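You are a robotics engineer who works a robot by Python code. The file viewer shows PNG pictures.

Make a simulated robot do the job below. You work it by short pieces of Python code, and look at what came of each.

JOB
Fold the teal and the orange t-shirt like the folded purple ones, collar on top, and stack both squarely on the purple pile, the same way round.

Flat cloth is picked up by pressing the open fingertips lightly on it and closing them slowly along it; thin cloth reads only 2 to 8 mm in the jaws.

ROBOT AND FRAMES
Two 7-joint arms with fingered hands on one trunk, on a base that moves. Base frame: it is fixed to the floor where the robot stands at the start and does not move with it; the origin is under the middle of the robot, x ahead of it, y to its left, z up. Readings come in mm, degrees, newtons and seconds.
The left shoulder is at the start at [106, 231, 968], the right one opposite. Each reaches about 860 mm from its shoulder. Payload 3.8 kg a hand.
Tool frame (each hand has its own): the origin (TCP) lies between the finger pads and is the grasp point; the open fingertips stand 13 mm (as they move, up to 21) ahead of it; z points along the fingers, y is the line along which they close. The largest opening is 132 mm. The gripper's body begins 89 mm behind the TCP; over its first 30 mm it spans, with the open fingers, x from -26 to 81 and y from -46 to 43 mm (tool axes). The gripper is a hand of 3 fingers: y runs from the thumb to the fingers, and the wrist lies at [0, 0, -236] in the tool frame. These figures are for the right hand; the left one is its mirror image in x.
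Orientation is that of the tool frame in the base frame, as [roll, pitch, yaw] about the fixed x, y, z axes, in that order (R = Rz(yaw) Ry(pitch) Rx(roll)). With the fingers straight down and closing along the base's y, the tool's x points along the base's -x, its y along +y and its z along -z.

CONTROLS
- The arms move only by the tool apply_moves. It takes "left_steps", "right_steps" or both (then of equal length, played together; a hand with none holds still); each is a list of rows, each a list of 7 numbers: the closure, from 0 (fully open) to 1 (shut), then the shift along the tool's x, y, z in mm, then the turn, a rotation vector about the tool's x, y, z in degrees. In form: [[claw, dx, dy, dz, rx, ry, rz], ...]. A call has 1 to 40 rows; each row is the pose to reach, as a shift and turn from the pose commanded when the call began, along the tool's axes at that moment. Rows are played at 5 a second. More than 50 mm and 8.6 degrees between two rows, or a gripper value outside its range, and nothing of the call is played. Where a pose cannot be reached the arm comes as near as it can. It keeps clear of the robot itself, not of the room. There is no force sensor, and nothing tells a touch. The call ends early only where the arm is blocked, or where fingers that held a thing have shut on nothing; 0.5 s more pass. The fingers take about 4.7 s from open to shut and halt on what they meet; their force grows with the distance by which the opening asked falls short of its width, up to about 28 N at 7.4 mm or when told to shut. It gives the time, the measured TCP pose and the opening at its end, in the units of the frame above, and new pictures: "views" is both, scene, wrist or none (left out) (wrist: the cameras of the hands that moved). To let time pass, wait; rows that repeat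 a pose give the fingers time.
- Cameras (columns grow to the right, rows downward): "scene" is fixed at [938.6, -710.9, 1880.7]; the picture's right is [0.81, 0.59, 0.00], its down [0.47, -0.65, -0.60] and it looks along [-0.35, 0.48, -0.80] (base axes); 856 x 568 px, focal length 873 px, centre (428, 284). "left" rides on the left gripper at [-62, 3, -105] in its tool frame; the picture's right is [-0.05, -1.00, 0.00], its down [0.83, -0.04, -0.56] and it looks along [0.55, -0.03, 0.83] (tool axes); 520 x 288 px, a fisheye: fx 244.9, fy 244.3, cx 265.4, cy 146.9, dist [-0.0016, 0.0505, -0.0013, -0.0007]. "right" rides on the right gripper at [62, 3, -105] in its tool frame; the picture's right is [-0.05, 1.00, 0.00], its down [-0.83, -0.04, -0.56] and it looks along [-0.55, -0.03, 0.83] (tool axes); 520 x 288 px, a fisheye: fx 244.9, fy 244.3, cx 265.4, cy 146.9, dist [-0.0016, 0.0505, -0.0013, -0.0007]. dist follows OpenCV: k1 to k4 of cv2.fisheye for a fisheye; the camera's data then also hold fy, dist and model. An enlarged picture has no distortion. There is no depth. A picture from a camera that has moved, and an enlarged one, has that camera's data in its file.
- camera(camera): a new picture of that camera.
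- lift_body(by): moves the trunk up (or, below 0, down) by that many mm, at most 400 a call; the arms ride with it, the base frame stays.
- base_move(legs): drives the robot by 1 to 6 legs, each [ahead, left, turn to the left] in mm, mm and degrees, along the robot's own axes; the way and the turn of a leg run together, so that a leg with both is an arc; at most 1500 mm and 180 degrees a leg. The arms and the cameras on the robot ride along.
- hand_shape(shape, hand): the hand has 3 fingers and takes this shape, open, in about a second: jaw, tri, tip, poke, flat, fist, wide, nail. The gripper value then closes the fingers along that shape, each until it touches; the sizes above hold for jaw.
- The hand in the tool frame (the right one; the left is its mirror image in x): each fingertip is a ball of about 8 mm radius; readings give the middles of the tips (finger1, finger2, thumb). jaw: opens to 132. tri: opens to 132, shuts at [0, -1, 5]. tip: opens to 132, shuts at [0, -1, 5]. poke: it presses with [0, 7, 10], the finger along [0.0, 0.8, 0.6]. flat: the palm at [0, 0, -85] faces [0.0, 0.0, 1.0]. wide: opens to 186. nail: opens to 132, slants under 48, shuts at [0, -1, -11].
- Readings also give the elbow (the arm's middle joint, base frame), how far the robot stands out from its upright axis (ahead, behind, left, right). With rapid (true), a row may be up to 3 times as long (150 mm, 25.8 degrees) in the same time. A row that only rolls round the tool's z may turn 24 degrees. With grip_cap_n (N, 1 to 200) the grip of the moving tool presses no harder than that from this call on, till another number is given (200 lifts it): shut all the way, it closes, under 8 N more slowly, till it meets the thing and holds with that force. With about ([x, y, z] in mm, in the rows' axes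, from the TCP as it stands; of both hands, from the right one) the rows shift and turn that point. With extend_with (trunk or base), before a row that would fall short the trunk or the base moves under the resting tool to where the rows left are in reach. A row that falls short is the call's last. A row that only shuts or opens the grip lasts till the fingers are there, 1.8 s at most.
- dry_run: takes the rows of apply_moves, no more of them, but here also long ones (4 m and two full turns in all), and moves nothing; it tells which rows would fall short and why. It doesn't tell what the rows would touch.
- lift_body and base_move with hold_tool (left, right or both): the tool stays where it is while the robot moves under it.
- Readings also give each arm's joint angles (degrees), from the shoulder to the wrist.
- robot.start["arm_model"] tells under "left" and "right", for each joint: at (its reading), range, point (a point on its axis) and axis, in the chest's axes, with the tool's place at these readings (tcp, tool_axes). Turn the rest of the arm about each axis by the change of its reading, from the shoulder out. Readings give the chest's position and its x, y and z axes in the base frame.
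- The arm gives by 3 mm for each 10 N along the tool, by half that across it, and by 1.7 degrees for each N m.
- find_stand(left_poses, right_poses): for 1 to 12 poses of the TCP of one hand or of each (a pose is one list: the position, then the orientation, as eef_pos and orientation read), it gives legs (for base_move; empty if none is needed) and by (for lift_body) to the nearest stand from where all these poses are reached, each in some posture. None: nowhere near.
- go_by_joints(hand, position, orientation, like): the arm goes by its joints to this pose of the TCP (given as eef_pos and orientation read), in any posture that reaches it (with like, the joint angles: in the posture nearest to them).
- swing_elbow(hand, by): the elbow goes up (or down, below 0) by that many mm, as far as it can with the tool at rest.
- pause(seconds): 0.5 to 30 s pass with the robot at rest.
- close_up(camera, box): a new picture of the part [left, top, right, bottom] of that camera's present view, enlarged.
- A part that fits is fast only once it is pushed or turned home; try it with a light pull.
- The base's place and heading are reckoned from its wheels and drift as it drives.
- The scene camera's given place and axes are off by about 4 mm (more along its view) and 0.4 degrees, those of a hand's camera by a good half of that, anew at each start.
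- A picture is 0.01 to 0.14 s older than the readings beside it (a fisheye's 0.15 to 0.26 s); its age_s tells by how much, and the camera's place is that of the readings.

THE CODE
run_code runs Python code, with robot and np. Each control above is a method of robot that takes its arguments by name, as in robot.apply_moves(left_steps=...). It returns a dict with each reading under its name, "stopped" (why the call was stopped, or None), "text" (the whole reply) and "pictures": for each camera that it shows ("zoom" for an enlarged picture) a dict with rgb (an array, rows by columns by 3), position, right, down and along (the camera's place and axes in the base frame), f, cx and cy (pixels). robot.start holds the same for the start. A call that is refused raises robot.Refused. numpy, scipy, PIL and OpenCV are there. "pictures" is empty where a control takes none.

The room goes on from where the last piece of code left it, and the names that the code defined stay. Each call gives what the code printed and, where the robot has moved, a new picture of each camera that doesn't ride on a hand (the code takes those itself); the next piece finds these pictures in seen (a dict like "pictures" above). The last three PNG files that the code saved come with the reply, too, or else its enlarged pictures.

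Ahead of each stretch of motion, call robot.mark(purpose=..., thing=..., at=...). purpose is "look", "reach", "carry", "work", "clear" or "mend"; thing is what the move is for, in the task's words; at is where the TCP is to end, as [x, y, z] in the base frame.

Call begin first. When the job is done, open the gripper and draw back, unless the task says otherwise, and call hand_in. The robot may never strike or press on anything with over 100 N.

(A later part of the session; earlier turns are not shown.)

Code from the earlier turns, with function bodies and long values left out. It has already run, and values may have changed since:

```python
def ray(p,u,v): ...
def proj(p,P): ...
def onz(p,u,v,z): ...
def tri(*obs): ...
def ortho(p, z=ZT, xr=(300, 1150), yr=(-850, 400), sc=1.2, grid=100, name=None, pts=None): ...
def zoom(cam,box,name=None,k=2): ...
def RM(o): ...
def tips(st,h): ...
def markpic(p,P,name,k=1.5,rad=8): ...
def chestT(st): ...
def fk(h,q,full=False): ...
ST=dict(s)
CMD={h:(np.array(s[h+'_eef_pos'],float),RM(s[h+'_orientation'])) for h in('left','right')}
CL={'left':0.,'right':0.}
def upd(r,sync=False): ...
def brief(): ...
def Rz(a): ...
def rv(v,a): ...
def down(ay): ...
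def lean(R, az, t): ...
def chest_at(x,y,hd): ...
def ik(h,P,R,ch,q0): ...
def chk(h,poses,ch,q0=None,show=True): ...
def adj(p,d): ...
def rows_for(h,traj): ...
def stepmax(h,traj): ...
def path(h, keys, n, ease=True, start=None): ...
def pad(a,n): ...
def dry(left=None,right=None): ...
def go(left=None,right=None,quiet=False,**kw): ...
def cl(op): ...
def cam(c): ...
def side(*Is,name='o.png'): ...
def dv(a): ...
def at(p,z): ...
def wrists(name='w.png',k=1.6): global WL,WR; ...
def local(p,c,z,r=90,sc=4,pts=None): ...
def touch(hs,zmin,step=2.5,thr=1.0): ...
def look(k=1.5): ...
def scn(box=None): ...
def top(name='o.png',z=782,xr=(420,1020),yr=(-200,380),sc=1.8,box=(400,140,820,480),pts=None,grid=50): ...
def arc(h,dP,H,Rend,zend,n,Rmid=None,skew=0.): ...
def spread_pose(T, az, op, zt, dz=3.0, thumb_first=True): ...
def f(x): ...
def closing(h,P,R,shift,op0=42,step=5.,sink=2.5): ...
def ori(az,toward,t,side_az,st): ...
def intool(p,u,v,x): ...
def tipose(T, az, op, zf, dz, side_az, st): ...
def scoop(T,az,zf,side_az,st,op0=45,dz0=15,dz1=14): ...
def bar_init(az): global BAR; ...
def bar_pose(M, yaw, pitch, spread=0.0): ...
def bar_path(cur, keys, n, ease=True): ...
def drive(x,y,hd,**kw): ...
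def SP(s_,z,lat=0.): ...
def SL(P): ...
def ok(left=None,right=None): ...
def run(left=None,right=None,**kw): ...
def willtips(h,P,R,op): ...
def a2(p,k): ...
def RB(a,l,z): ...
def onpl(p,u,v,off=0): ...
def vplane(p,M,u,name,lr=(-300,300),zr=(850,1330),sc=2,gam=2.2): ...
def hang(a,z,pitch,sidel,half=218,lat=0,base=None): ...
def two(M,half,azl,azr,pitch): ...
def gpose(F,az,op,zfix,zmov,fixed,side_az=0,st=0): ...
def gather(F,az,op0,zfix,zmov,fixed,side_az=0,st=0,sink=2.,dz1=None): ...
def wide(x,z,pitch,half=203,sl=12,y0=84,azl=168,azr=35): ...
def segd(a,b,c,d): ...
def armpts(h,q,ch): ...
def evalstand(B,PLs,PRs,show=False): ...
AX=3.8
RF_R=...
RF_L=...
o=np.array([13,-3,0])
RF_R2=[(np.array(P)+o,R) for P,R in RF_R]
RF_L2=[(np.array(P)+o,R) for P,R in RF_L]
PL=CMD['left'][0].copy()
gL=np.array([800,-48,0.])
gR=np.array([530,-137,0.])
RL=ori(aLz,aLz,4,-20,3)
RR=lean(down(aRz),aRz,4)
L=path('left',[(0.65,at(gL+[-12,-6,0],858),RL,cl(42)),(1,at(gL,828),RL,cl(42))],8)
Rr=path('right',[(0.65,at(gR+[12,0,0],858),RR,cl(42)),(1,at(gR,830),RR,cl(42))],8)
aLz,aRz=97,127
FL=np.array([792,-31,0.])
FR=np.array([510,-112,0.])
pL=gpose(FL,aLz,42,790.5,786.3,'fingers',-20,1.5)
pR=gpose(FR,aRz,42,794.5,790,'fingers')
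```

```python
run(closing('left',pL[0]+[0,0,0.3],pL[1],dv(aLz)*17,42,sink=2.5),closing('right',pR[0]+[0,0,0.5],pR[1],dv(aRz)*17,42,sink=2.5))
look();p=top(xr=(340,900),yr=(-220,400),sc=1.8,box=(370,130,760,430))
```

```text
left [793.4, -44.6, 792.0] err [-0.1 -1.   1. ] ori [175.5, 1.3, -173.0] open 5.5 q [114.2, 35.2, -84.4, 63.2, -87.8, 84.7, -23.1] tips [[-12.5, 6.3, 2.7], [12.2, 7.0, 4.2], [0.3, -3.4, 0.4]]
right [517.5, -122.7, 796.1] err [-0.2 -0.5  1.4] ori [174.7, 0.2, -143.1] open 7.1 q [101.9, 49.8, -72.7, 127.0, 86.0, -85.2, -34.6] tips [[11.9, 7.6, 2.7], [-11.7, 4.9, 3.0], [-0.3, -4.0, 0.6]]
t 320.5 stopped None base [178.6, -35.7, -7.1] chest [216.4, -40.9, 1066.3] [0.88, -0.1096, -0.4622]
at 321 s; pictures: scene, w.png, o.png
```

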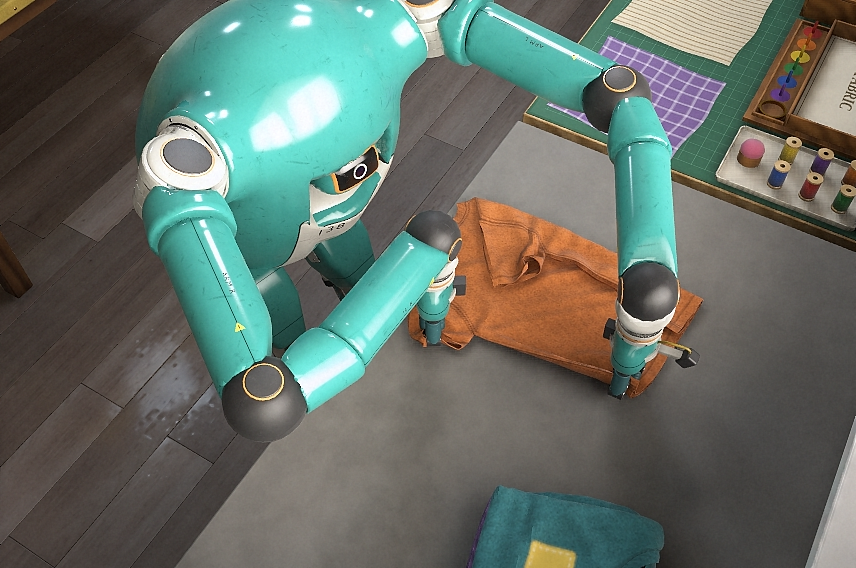

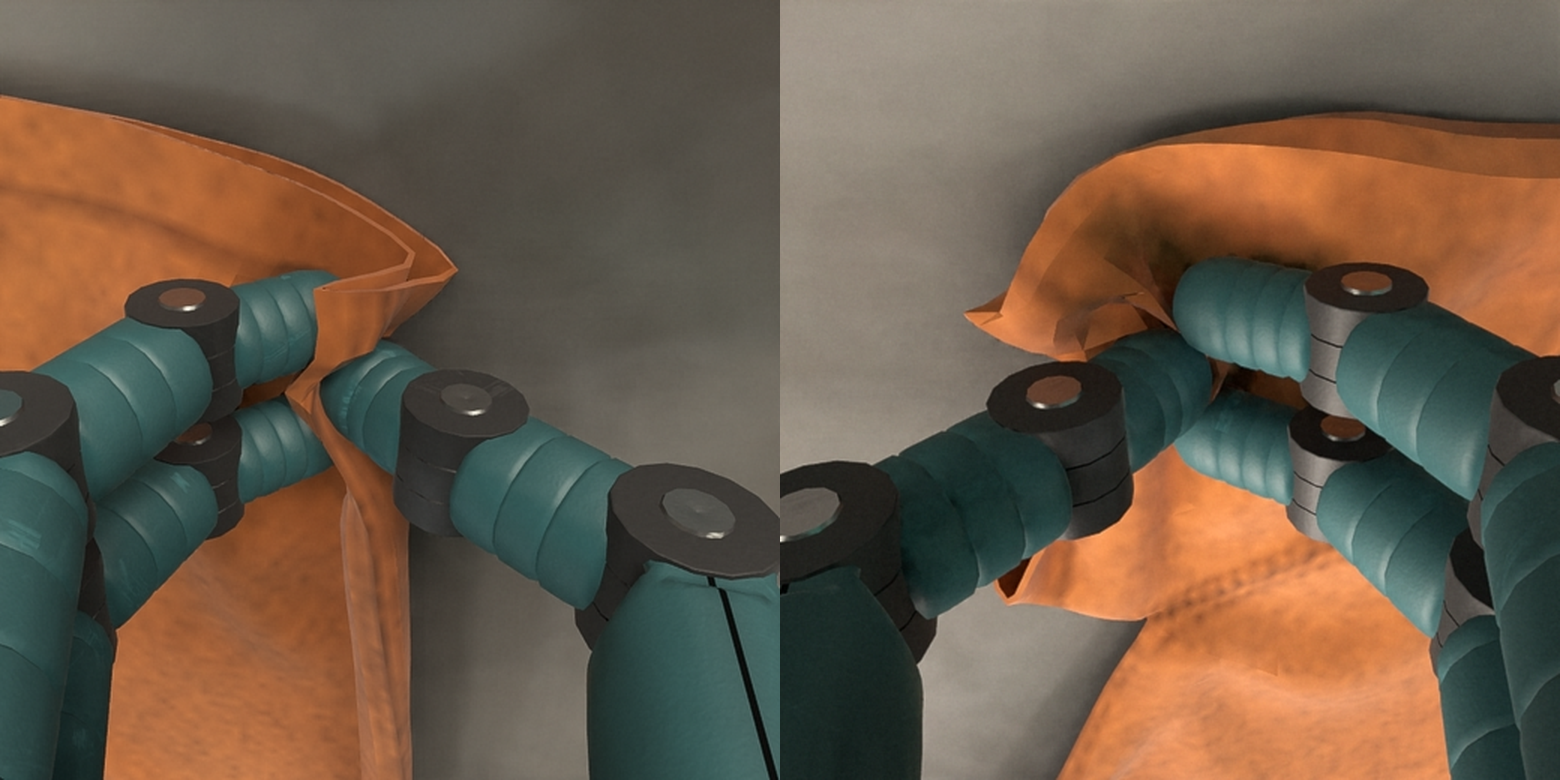

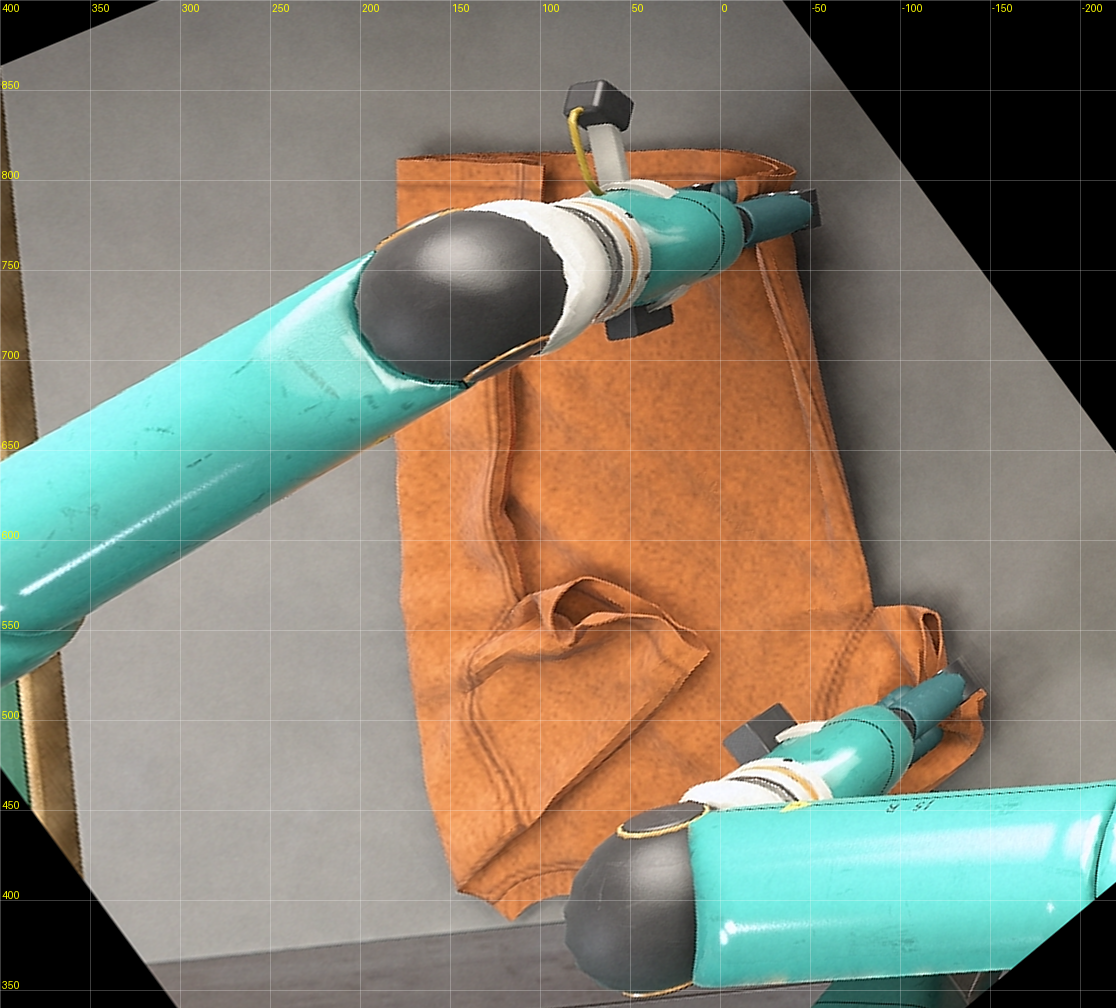

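```python
fd=AX+90
aL=arc('left',dv(fd)*64,36,ori(95,fd,18,-20,1.5),804,18)
aR=arc('right',dv(fd+1)*188,72,lean(down(68),fd,20),816,18)
robot.mark(purpose='work',thing='orange t-shirt (fold the right side in)',at=[float(v) for v in aR[-1][0]])
run(aL,aR)
wrists();p=top(xr=(340,900),yr=(-220,400),sc=1.8,box=(370,130,760,430))
side(ortho(WR,790,(380,700),(-100,200),2.5,grid=20),ortho(WL,788,(580,860),(-60,200),2.8,grid=20),name='o2.png')
```

```text
left [789.5, 20.0, 804.4] err [ 0.3 -0.3  0.4] ori [162.5, 1.6, -175.0] open 5.5 q [116.5, 37.7, -89.0, 66.0, -90.0, 93.8, -24.6] tips [[-12.5, 6.3, 2.7], [12.2, 7.0, 4.2], [0.3, -3.4, 0.4]]
right [502.0, 65.1, 816.8] err [ 0.1 -0.1  0.8] ori [161.7, -8.2, 159.5] open 4.9 q [106.8, 26.1, -72.4, 115.7, 78.1, -74.8, 36.8] tips [[11.9, 7.6, 2.7], [-11.8, 3.7, 3.0], [-0.3, -4.0, 0.6]]
t 324.6 stopped None base [178.6, -35.7, -7.1] chest [216.6, -40.5, 1065.5] [0.8794, -0.1097, -0.4633]
at 325 s; pictures: scene, w.png, o.png, o2.png
```

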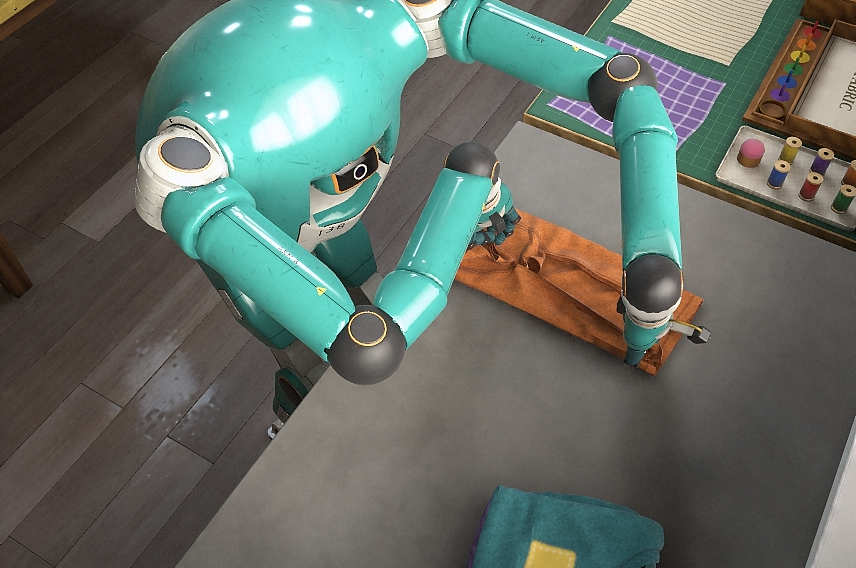

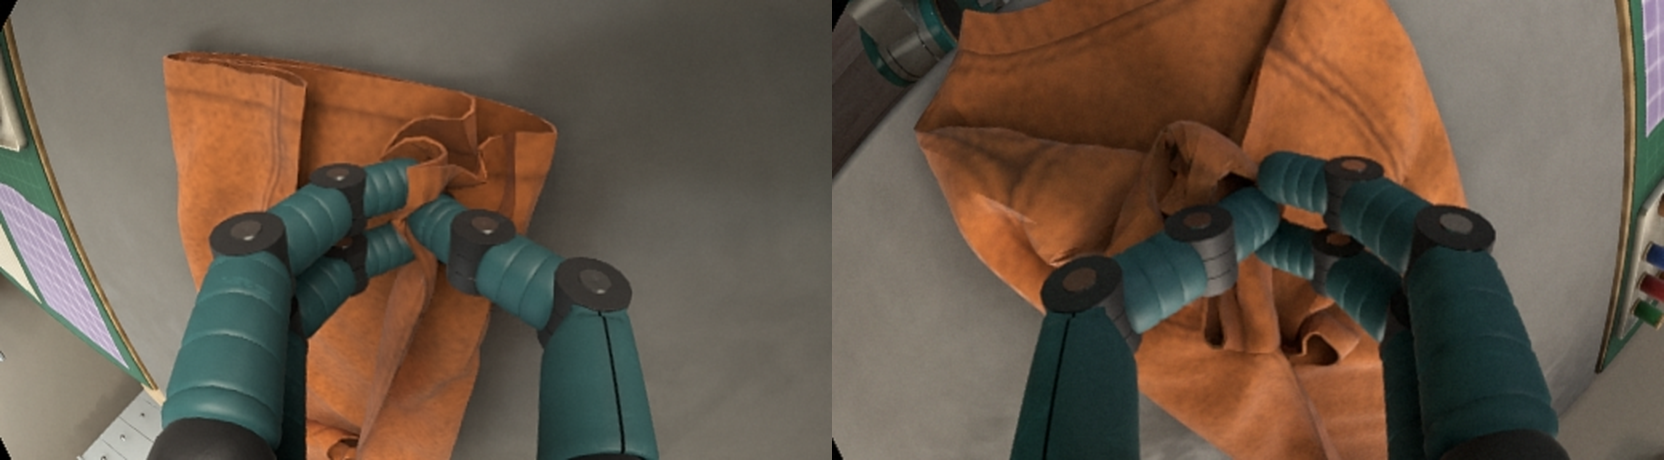

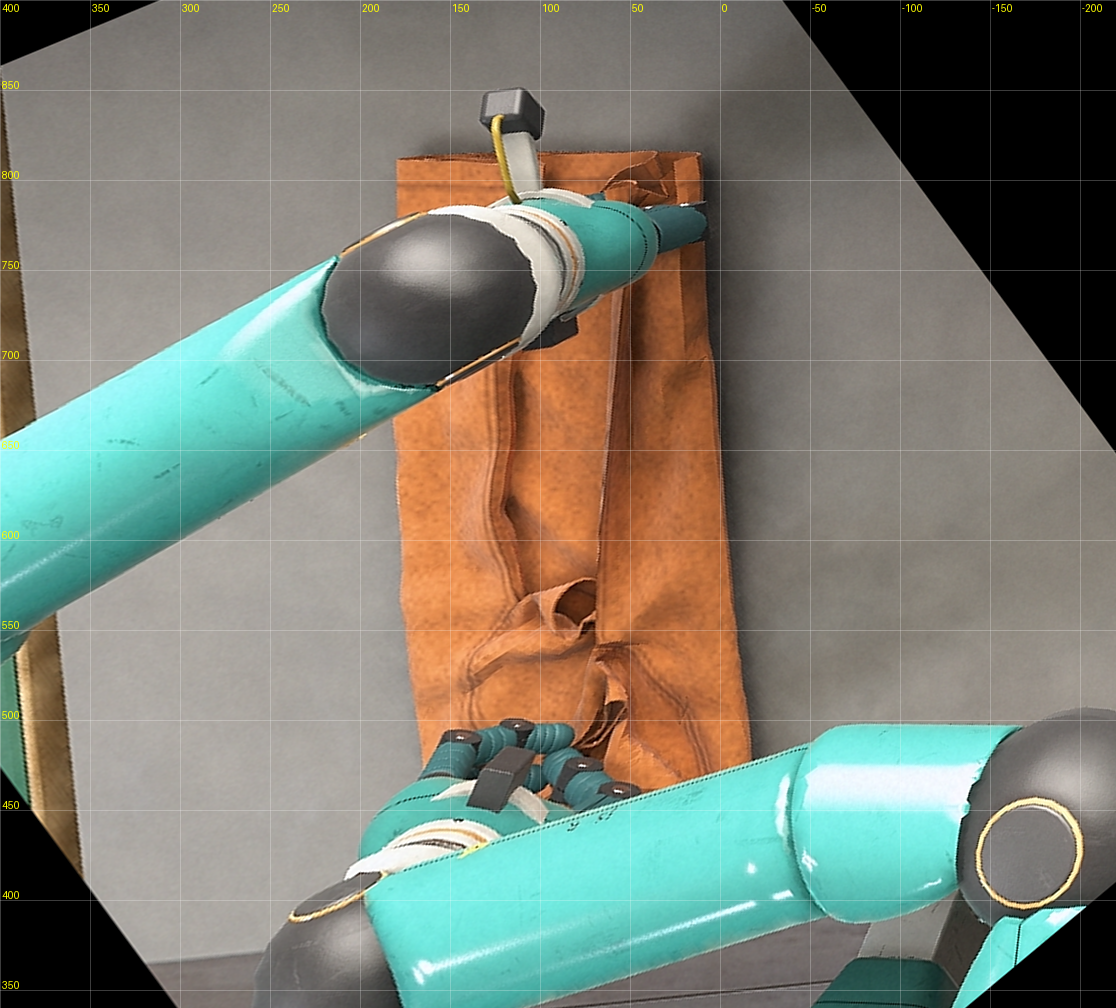

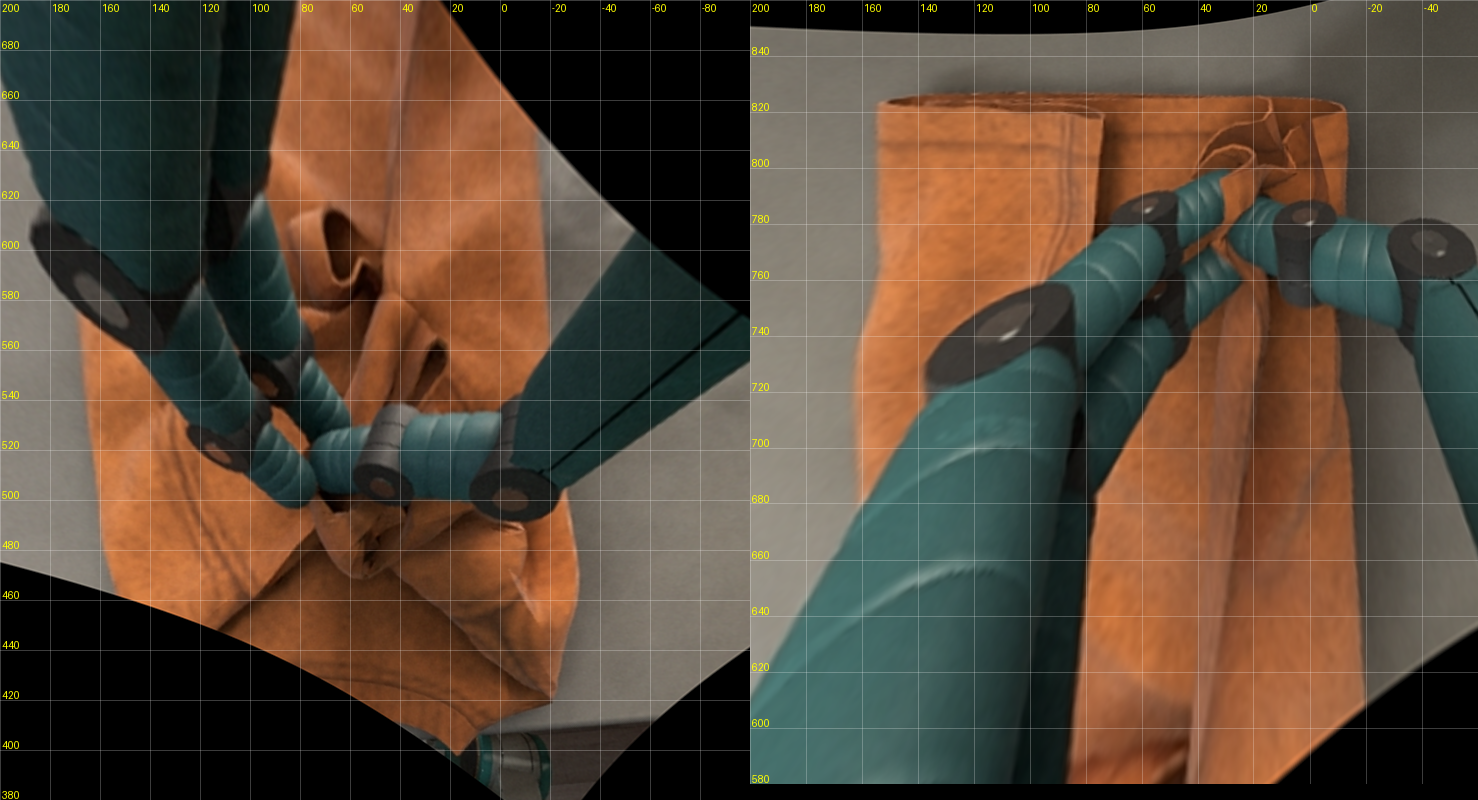

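```python
PL,PR=CMD['left'][0].copy(),CMD['right'][0].copy();dl=dv(fd);dr=dv(66)
CL['left']=cl(6);CL['right']=cl(6)
L=path('left',[(0.33,at(PL+dl*12,807),ori(95,fd,17,-20,1.5),cl(22)),(0.72,at(PL+dl*52,808),ori(95,fd,16,-20,1.5),cl(24)),(1,at(PL+dl*66,866),ori(95,fd,10,-20,1.5),cl(30))],16,ease=False)
Rr=path('right',[(0.33,at(PR+dr*13,817),lean(down(68),fd-10,19),cl(22)),(0.72,at(PR+dr*66,817),lean(down(66),fd-15,18),cl(24)),(1,at(PR+dr*50,876),lean(down(60),fd-15,14),cl(30))],16,ease=False)
robot.mark(purpose='clear',thing='orange t-shirt (right flap)',at=[float(v) for v in Rr[-1][0]])
run(L,Rr)
wrists();p=top(xr=(340,900),yr=(-220,400),sc=1.8,box=(370,130,760,430))
side(ortho(WR,795,(380,700),(-100,200),2.5,grid=20),ortho(WL,788,(580,860),(-60,200),2.8,grid=20),name='o2.png')
```

```text
left [784.5, 85.7, 866.5] err [-0.4 -0.4  0.5] ori [170.6, 1.6, -174.9] open 27.4 q [118.9, 56.2, -85.5, 81.4, -85.1, 91.9, -27.1] tips [[-11.6, 21.6, 5.9], [12.2, 22.6, 6.0], [-0.3, -24.4, 4.2]]
right [522.0, 109.9, 876.8] err [-0.3 -0.9  0.8] ori [166.6, -4.6, 150.6] open 28.8 q [117.9, 16.4, -68.1, 102.7, 84.5, -84.0, 44.3] tips [[11.7, 23.1, 5.0], [-11.9, 22.8, 6.2], [0.0, -23.9, 4.2]]
t 328.4 stopped None base [178.5, -35.7, -7.1] chest [216.7, -40.9, 1065.3] [0.8792, -0.1095, -0.4638]
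at 328 s; pictures: scene, w.png, o.png, o2.png
```

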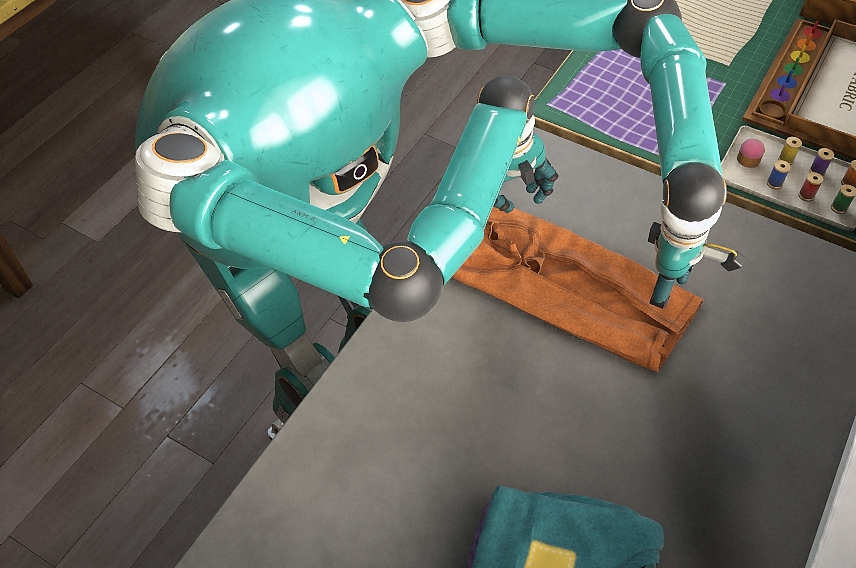

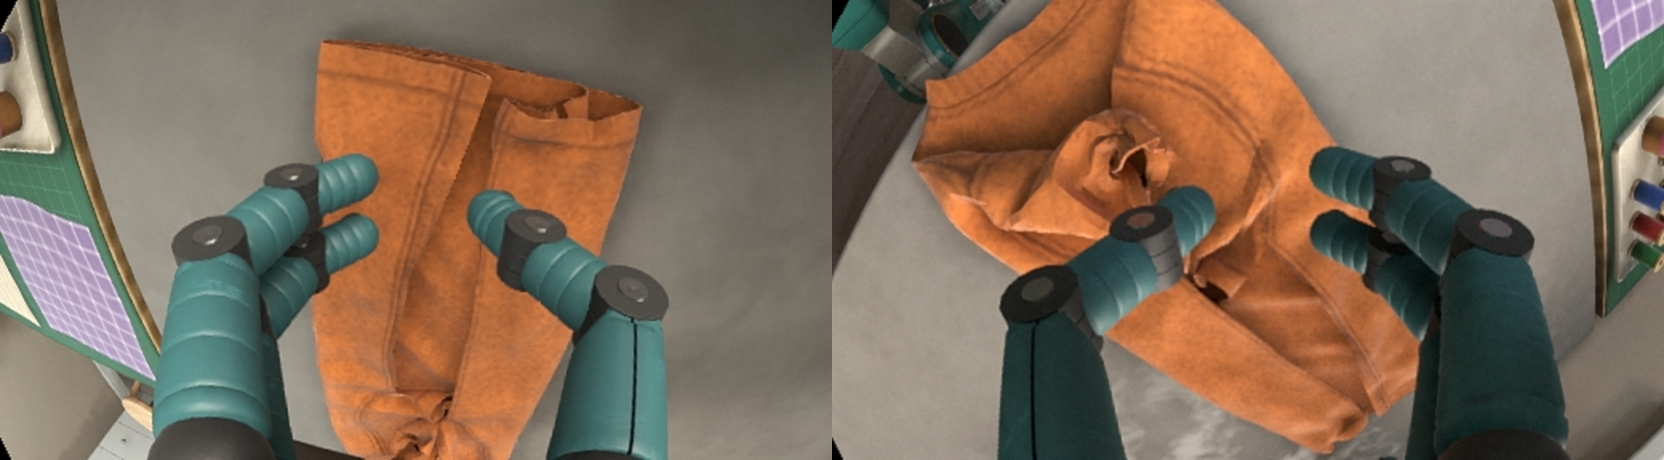

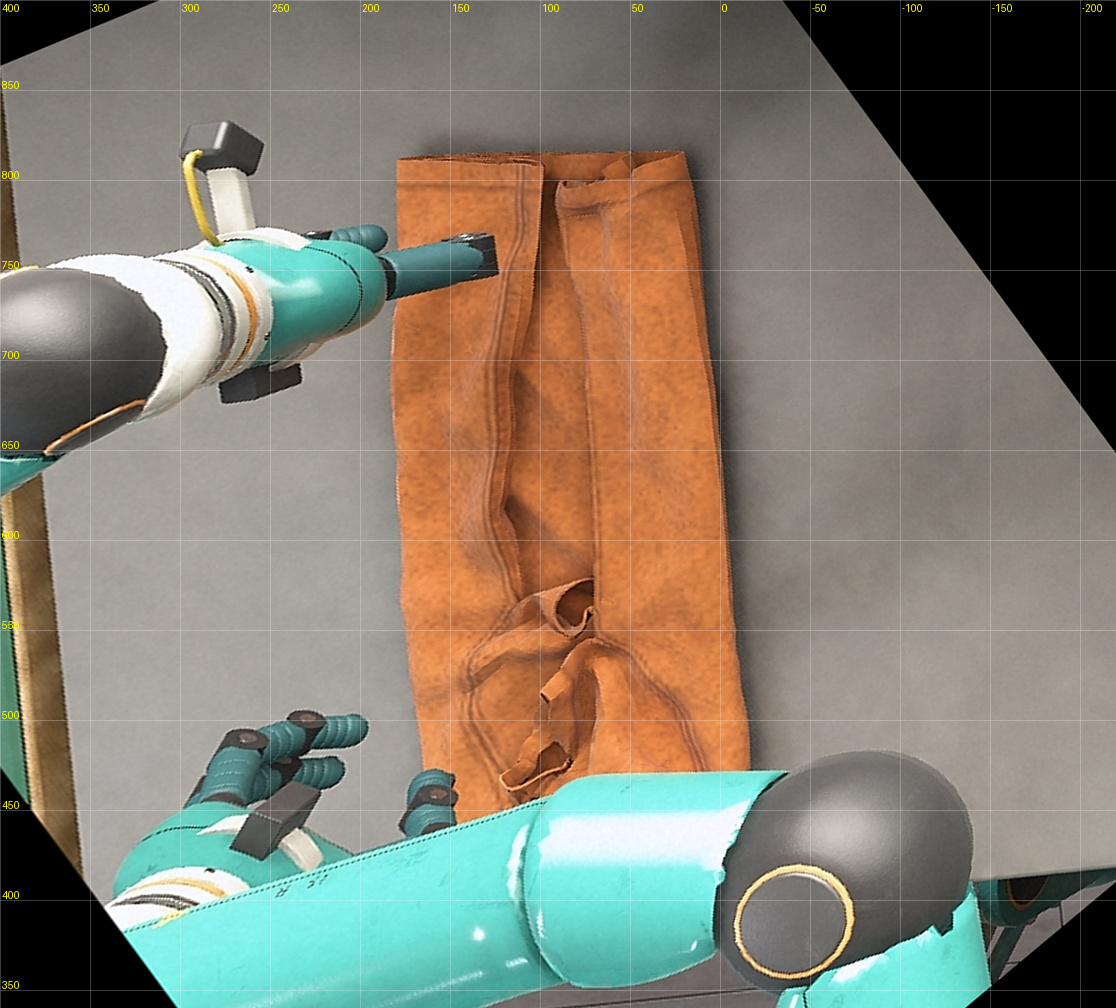

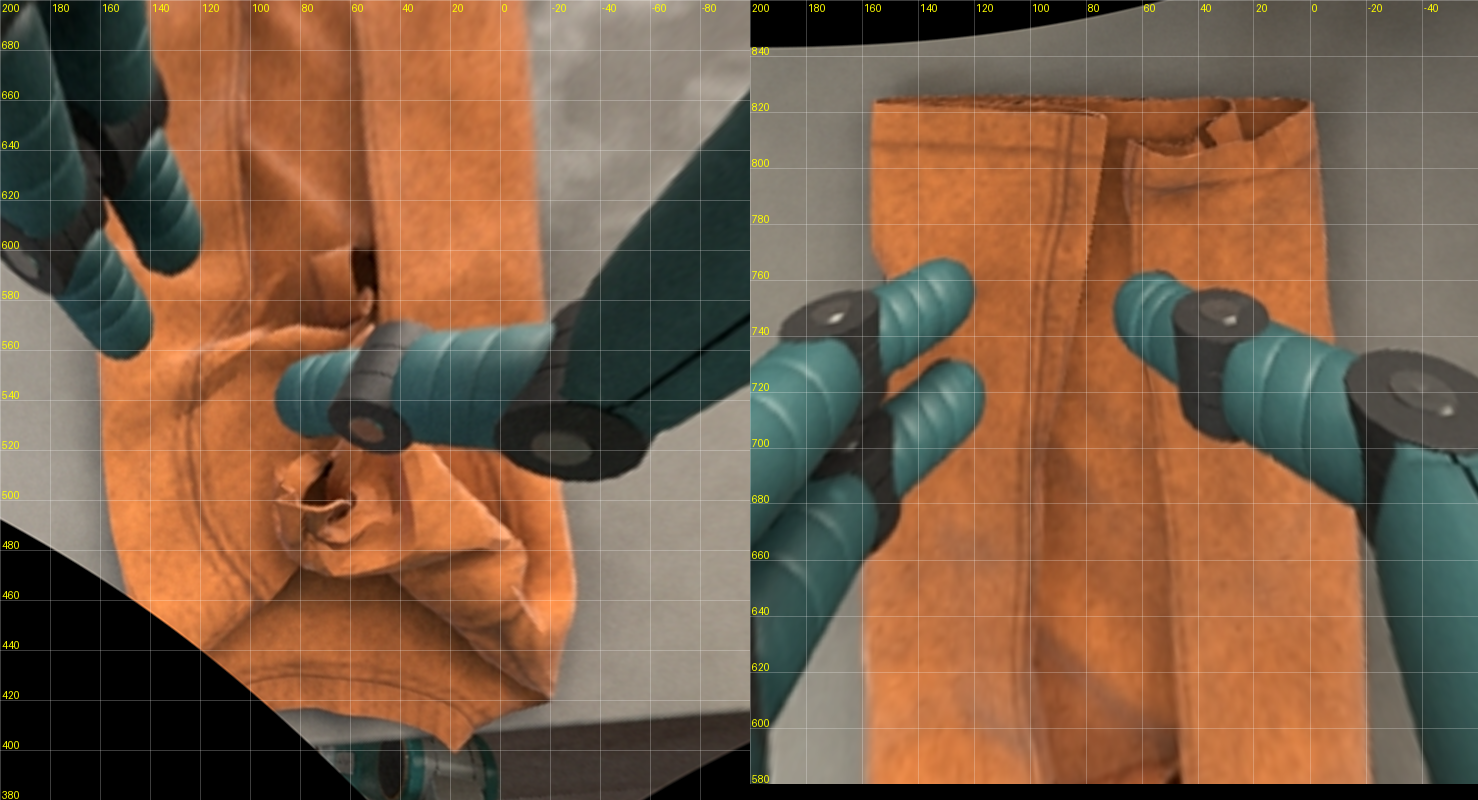

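```python
zr=zoom('right',[40,20,290,220],'z1.png',1.9)
zs=zoom('scene',[460,190,580,310],'z2.png',1.5)
```

```text
at 328 s; pictures: z1.png, z2.png
```

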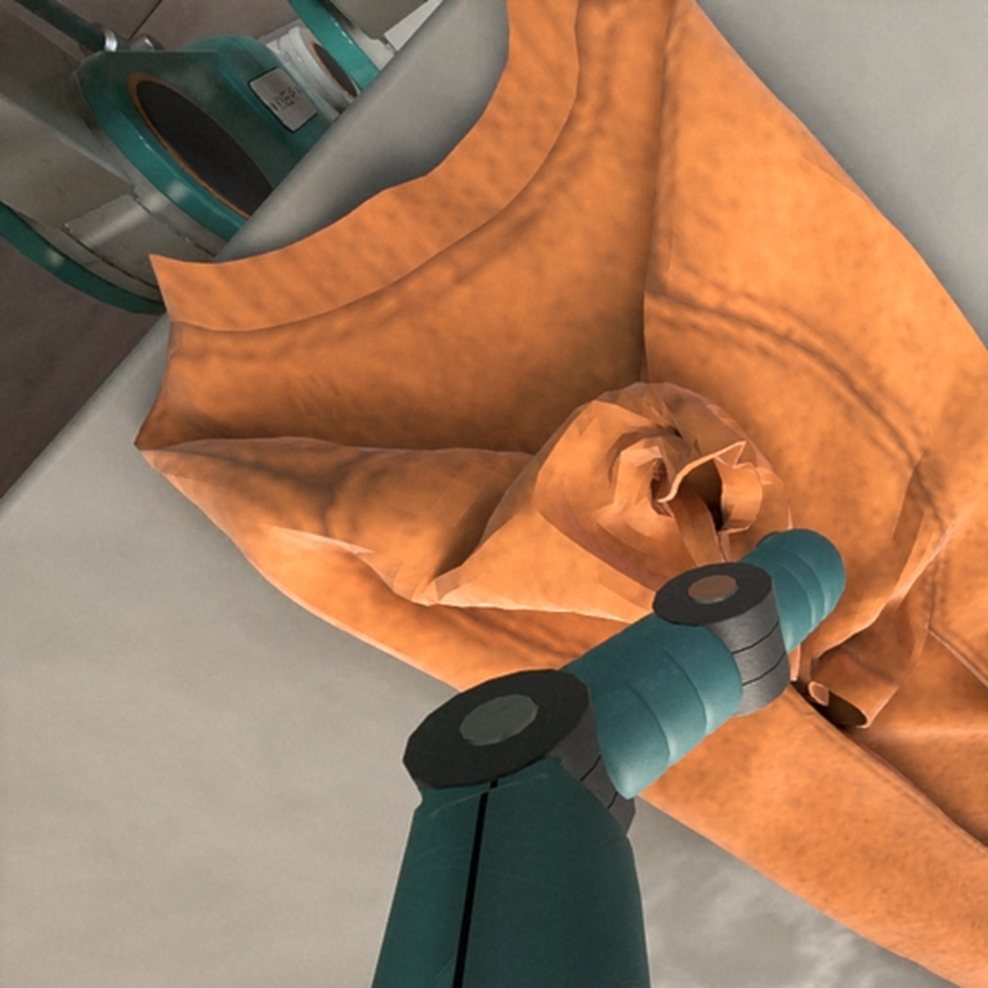

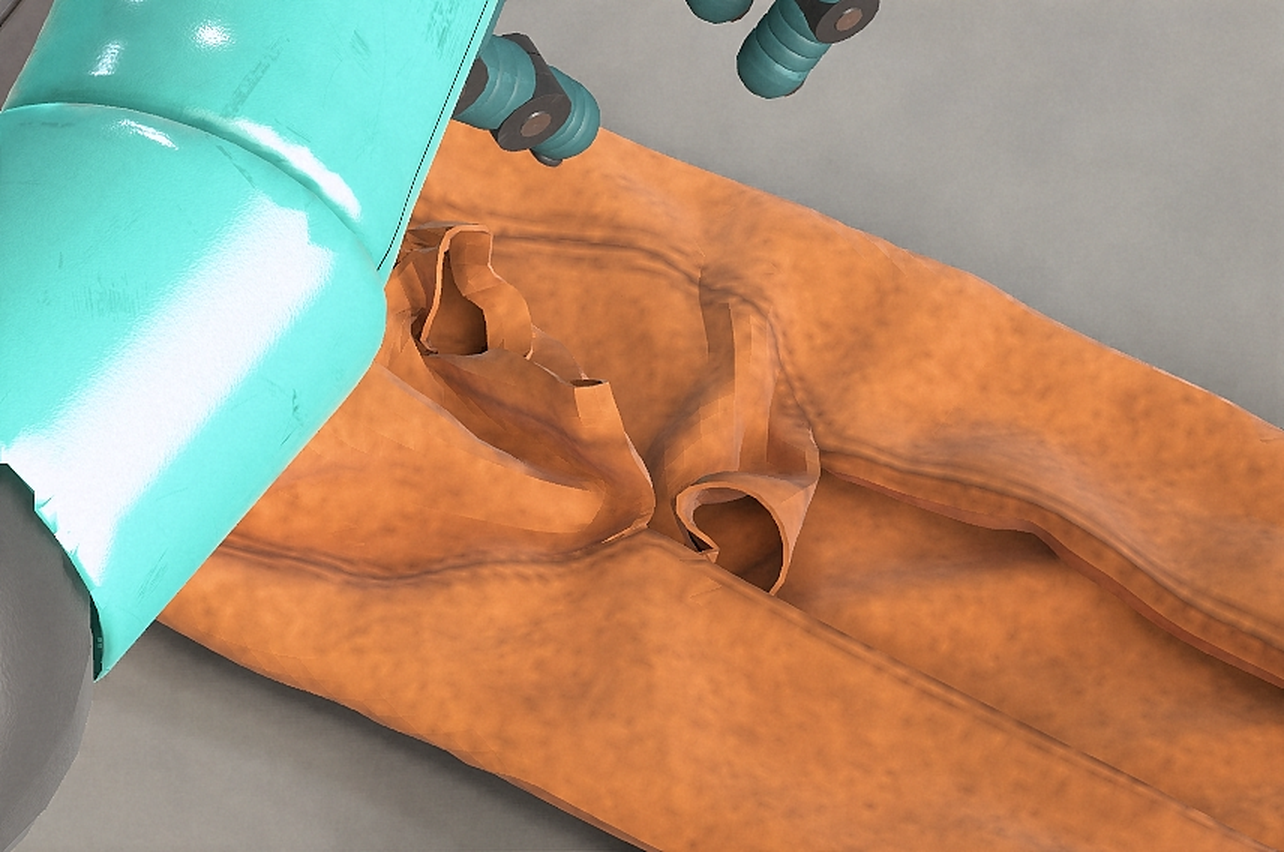

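```python
TRp=np.array([466,0,0.]);aRz=60
ops=np.linspace(14,122,22)
sR=[gpose(TRp,aRz,o,797.5,803+3.5*min(1,i/7),'thumb') for i,o in enumerate(ops)]
Rr=path('right',[(0.62,sR[0][0]+[2,6,52],lean(down(60),60,6),cl(14)),(1,)+sR[0]],12)
L=path('left',[(1,(770,110,880),down(160),cl(40))],12)
robot.mark(purpose='mend',thing='orange t-shirt (smooth the bunched right sleeve)',at=[float(v) for v in sR[-1][0]])
run(L,Rr,quiet=True)
zoom('right',[155,30,375,250],'z0.png',1.2)
run(None,sR)
wrists();ortho(WR,795,(380,660),(-60,220),3,grid=20,name='o.png')
```

```text
left [770.3, 109.6, 880.1] err [ 0.3 -0.4  0.1] ori [-180.0, 0.2, -109.9] open 39.2 q [116.7, 66.3, -82.2, 88.5, -79.9, 86.7, 34.8] tips [[-11.4, 27.9, 5.4], [12.1, 27.3, 5.3], [0.2, -29.2, 4.3]]
right [500.7, 59.6, 806.9] err [ 0.2 -0.1  0.4] ori [176.0, 0.1, 150.1] open 122.2 q [114.4, 16.6, -76.7, 107.2, 82.4, -86.8, 47.8] tips [[11.8, 68.6, 5.1], [-12.1, 69.2, 6.3], [0.6, -69.8, 3.8]]
t 336.1 stopped None base [178.6, -35.7, -7.1] chest [216.6, -40.7, 1066.4] [0.8799, -0.1097, -0.4623]
at 336 s; pictures: scene, z0.png, w.png, o.png
```

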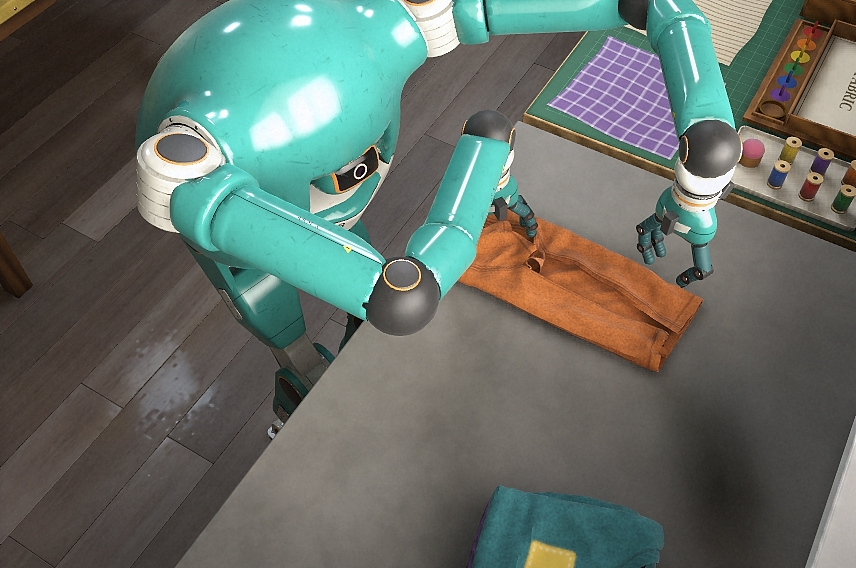

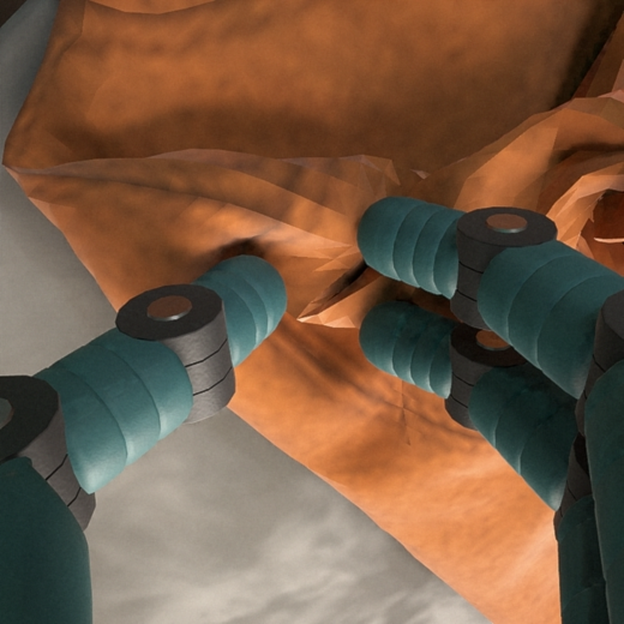

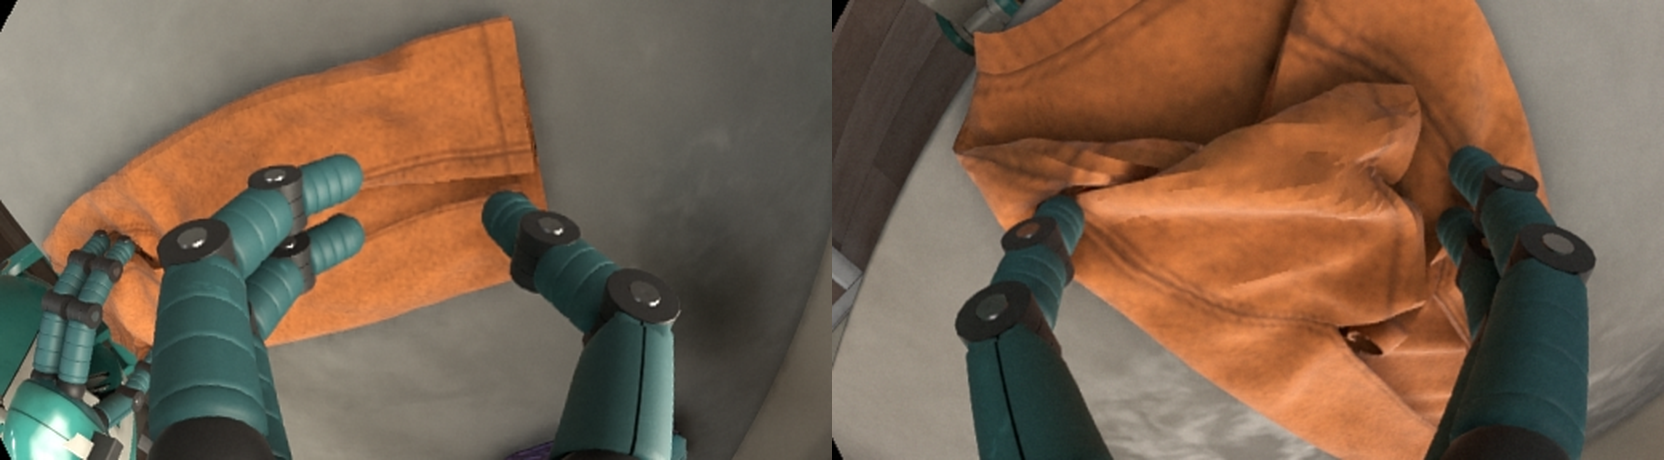

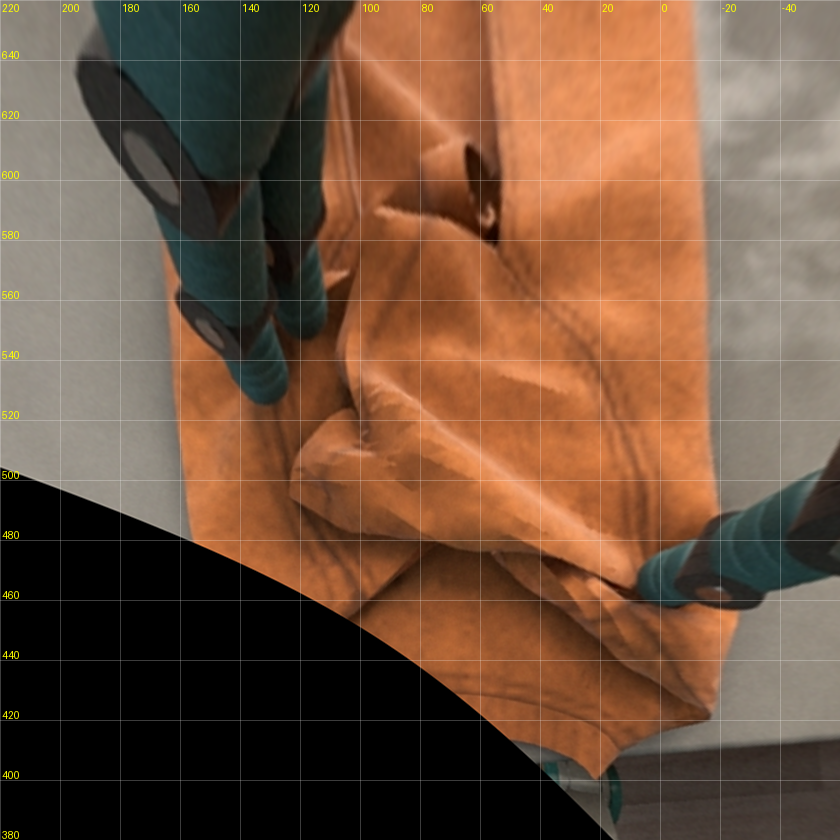

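```python
PR=CMD['right'][0].copy()
Rr=path('right',[(0.2,PR+[0,0,36],CMD['right'][1],CL['right']),(1,(665,-15,885),down(150),cl(56))],17,ease=False)
robot.mark(purpose='reach',thing='orange t-shirt (hem, for the half fold)',at=[808,32,799])
run(None,Rr,quiet=True)
drive(184,76,3.8,hold_tool='both')
upd(robot.camera(camera='scene'),True)
wrists();p=top(xr=(340,900),yr=(-220,400),sc=1.8,box=(370,130,760,430))
```

```text
left [770.3, 117.2, 880.4] err [0. 0. 0.] ori [179.7, 0.1, -109.7] open 39.3 q [124.0, 31.7, -83.0, 63.4, -79.2, 88.4, 34.2] tips [[-11.4, 27.9, 5.4], [12.1, 27.3, 5.3], [0.2, -29.2, 4.3]]
right [666.2, -7.8, 885.3] err [0. 0. 0.] ori [180.0, 0.1, -119.3] open 55.9 q [108.1, 60.2, -64.7, 109.3, 95.0, -95.6, -72.6] tips [[12.2, 35.6, 4.5], [-12.1, 35.7, 5.7], [-0.4, -37.9, 3.9]]
t 343.2 stopped None base [180.2, 82.2, 3.8] chest [223.0, 83.3, 1065.6] [0.8837, 0.065, -0.4634]
at 343 s; pictures: scene, w.png, o.png
```

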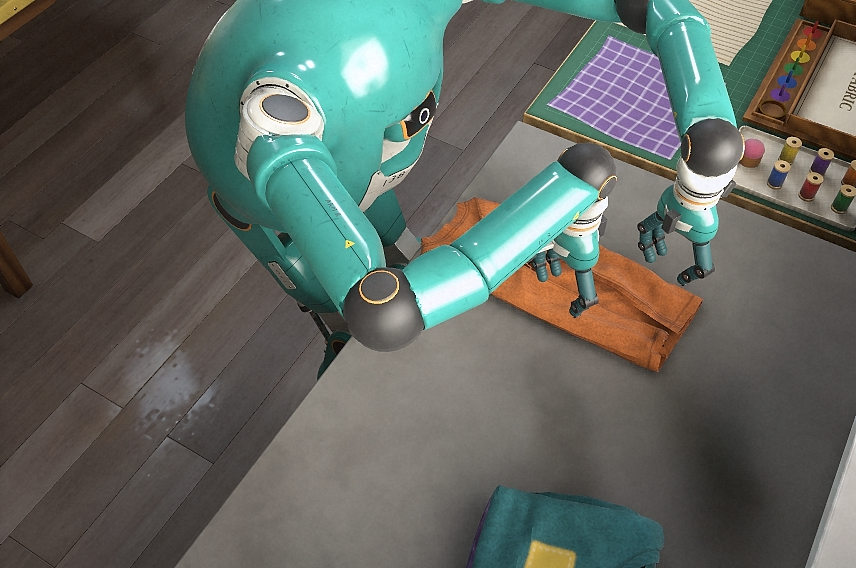

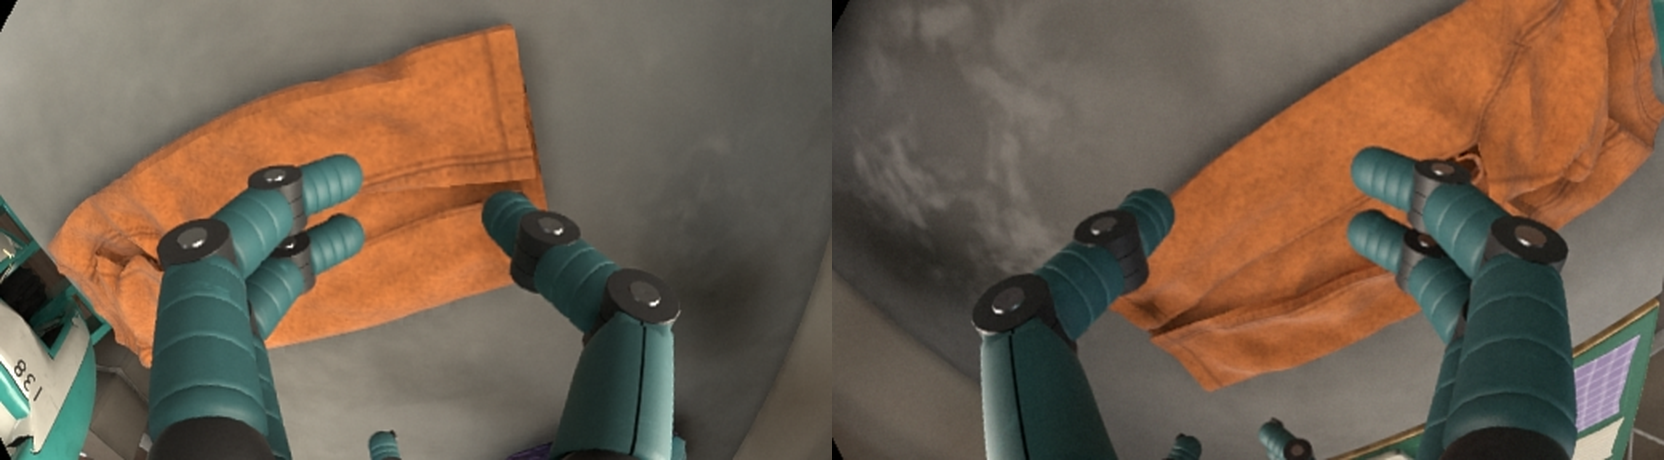

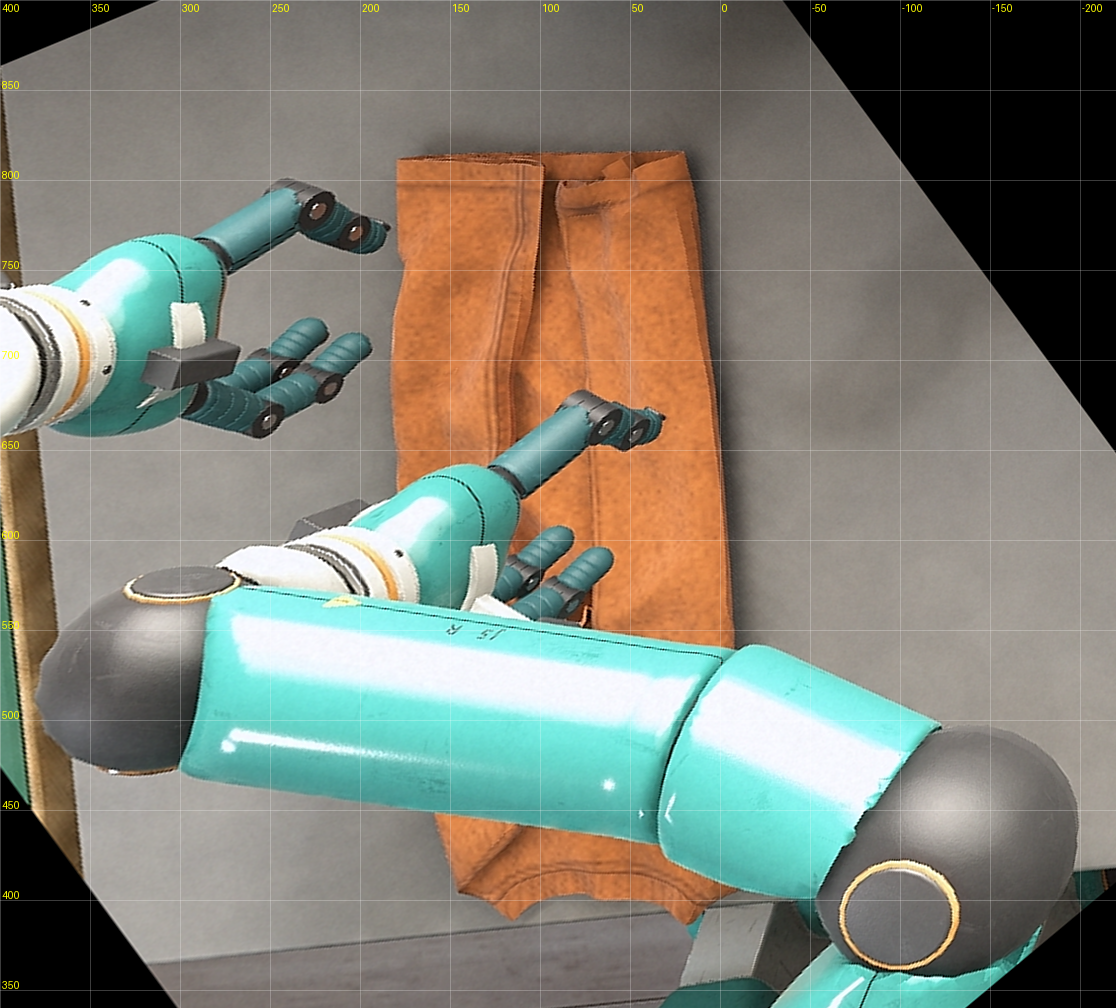

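```python
AX=3.5;aH=AX+180
def hp(h,P,t,sl=5): return (np.array(P,float),ori(aH,aH,t,AX-90 if h=='left' else AX+90,sl))
B=tuple(ST['robot x, y, heading'])
print(evalstand(B,[hp('left',(804,143,797),5),hp('left',(625,130,930),-5),hp('left',(450,120,818),-16),hp('left',(405,117,815),-2)],[hp('right',(808,42,801),5),hp('right',(630,29,930),-5),hp('right',(455,19,820),-16),hp('right',(410,16,817),-2)],True))
print(evalstand(B,[hp('left',(804,143,797),5),hp('left',(625,130,930),8),hp('left',(450,120,818),14),hp('left',(405,117,815),10)],[hp('right',(808,42,801),5),hp('right',(630,29,930),8),hp('right',(455,19,820),14),hp('right',(410,16,817),10)],True))
```

```text
[116.  29. -85.  48. -76.  83.  43.] 0.0 [ 108.   38.  -71.   59.   93.  -89. -136.] 0.0 101
[129.  52. -79. 112. -78.  82.  87.] 0.0 [119.  62. -68. 118. 100. -89. -96.] 0.0 101
[  96.   26.  -67.  144. -113.  115.  130.] 15.8 [  92.   35.  -61.  144.   72. -115.  -58.] 55.7 61
[  88.   24.  -59.  144. -103.  115.  129.] 10.4 [  85.   33.  -53.  144.   82. -115.  -58.] 48.8 70
(np.float64(55.7), 61, 48, 144)
[116.  29. -85.  48. -76.  83.  43.] 0.0 [ 108.   38.  -71.   59.   93.  -89. -136.] 0.0 101
[129.  50. -81. 100. -65.  85.  76.] 0.0 [ 119.   59.  -70.  107.  111.  -92. -105.] 0.0 101
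[118.  48. -86. 132. -78.  70. 106.] 0.0 [107.  59. -76. 139. 100. -77. -78.] 0.0 101
[119.  43. -85. 141. -87.  69. 122.] 0.0 [  76.   36.  -44.  144.   89. -115.  -65.] 18.2 93
(np.float64(18.2), 93, 48, 144)
at 343 s; pictures: none, as the robot has not moved
```

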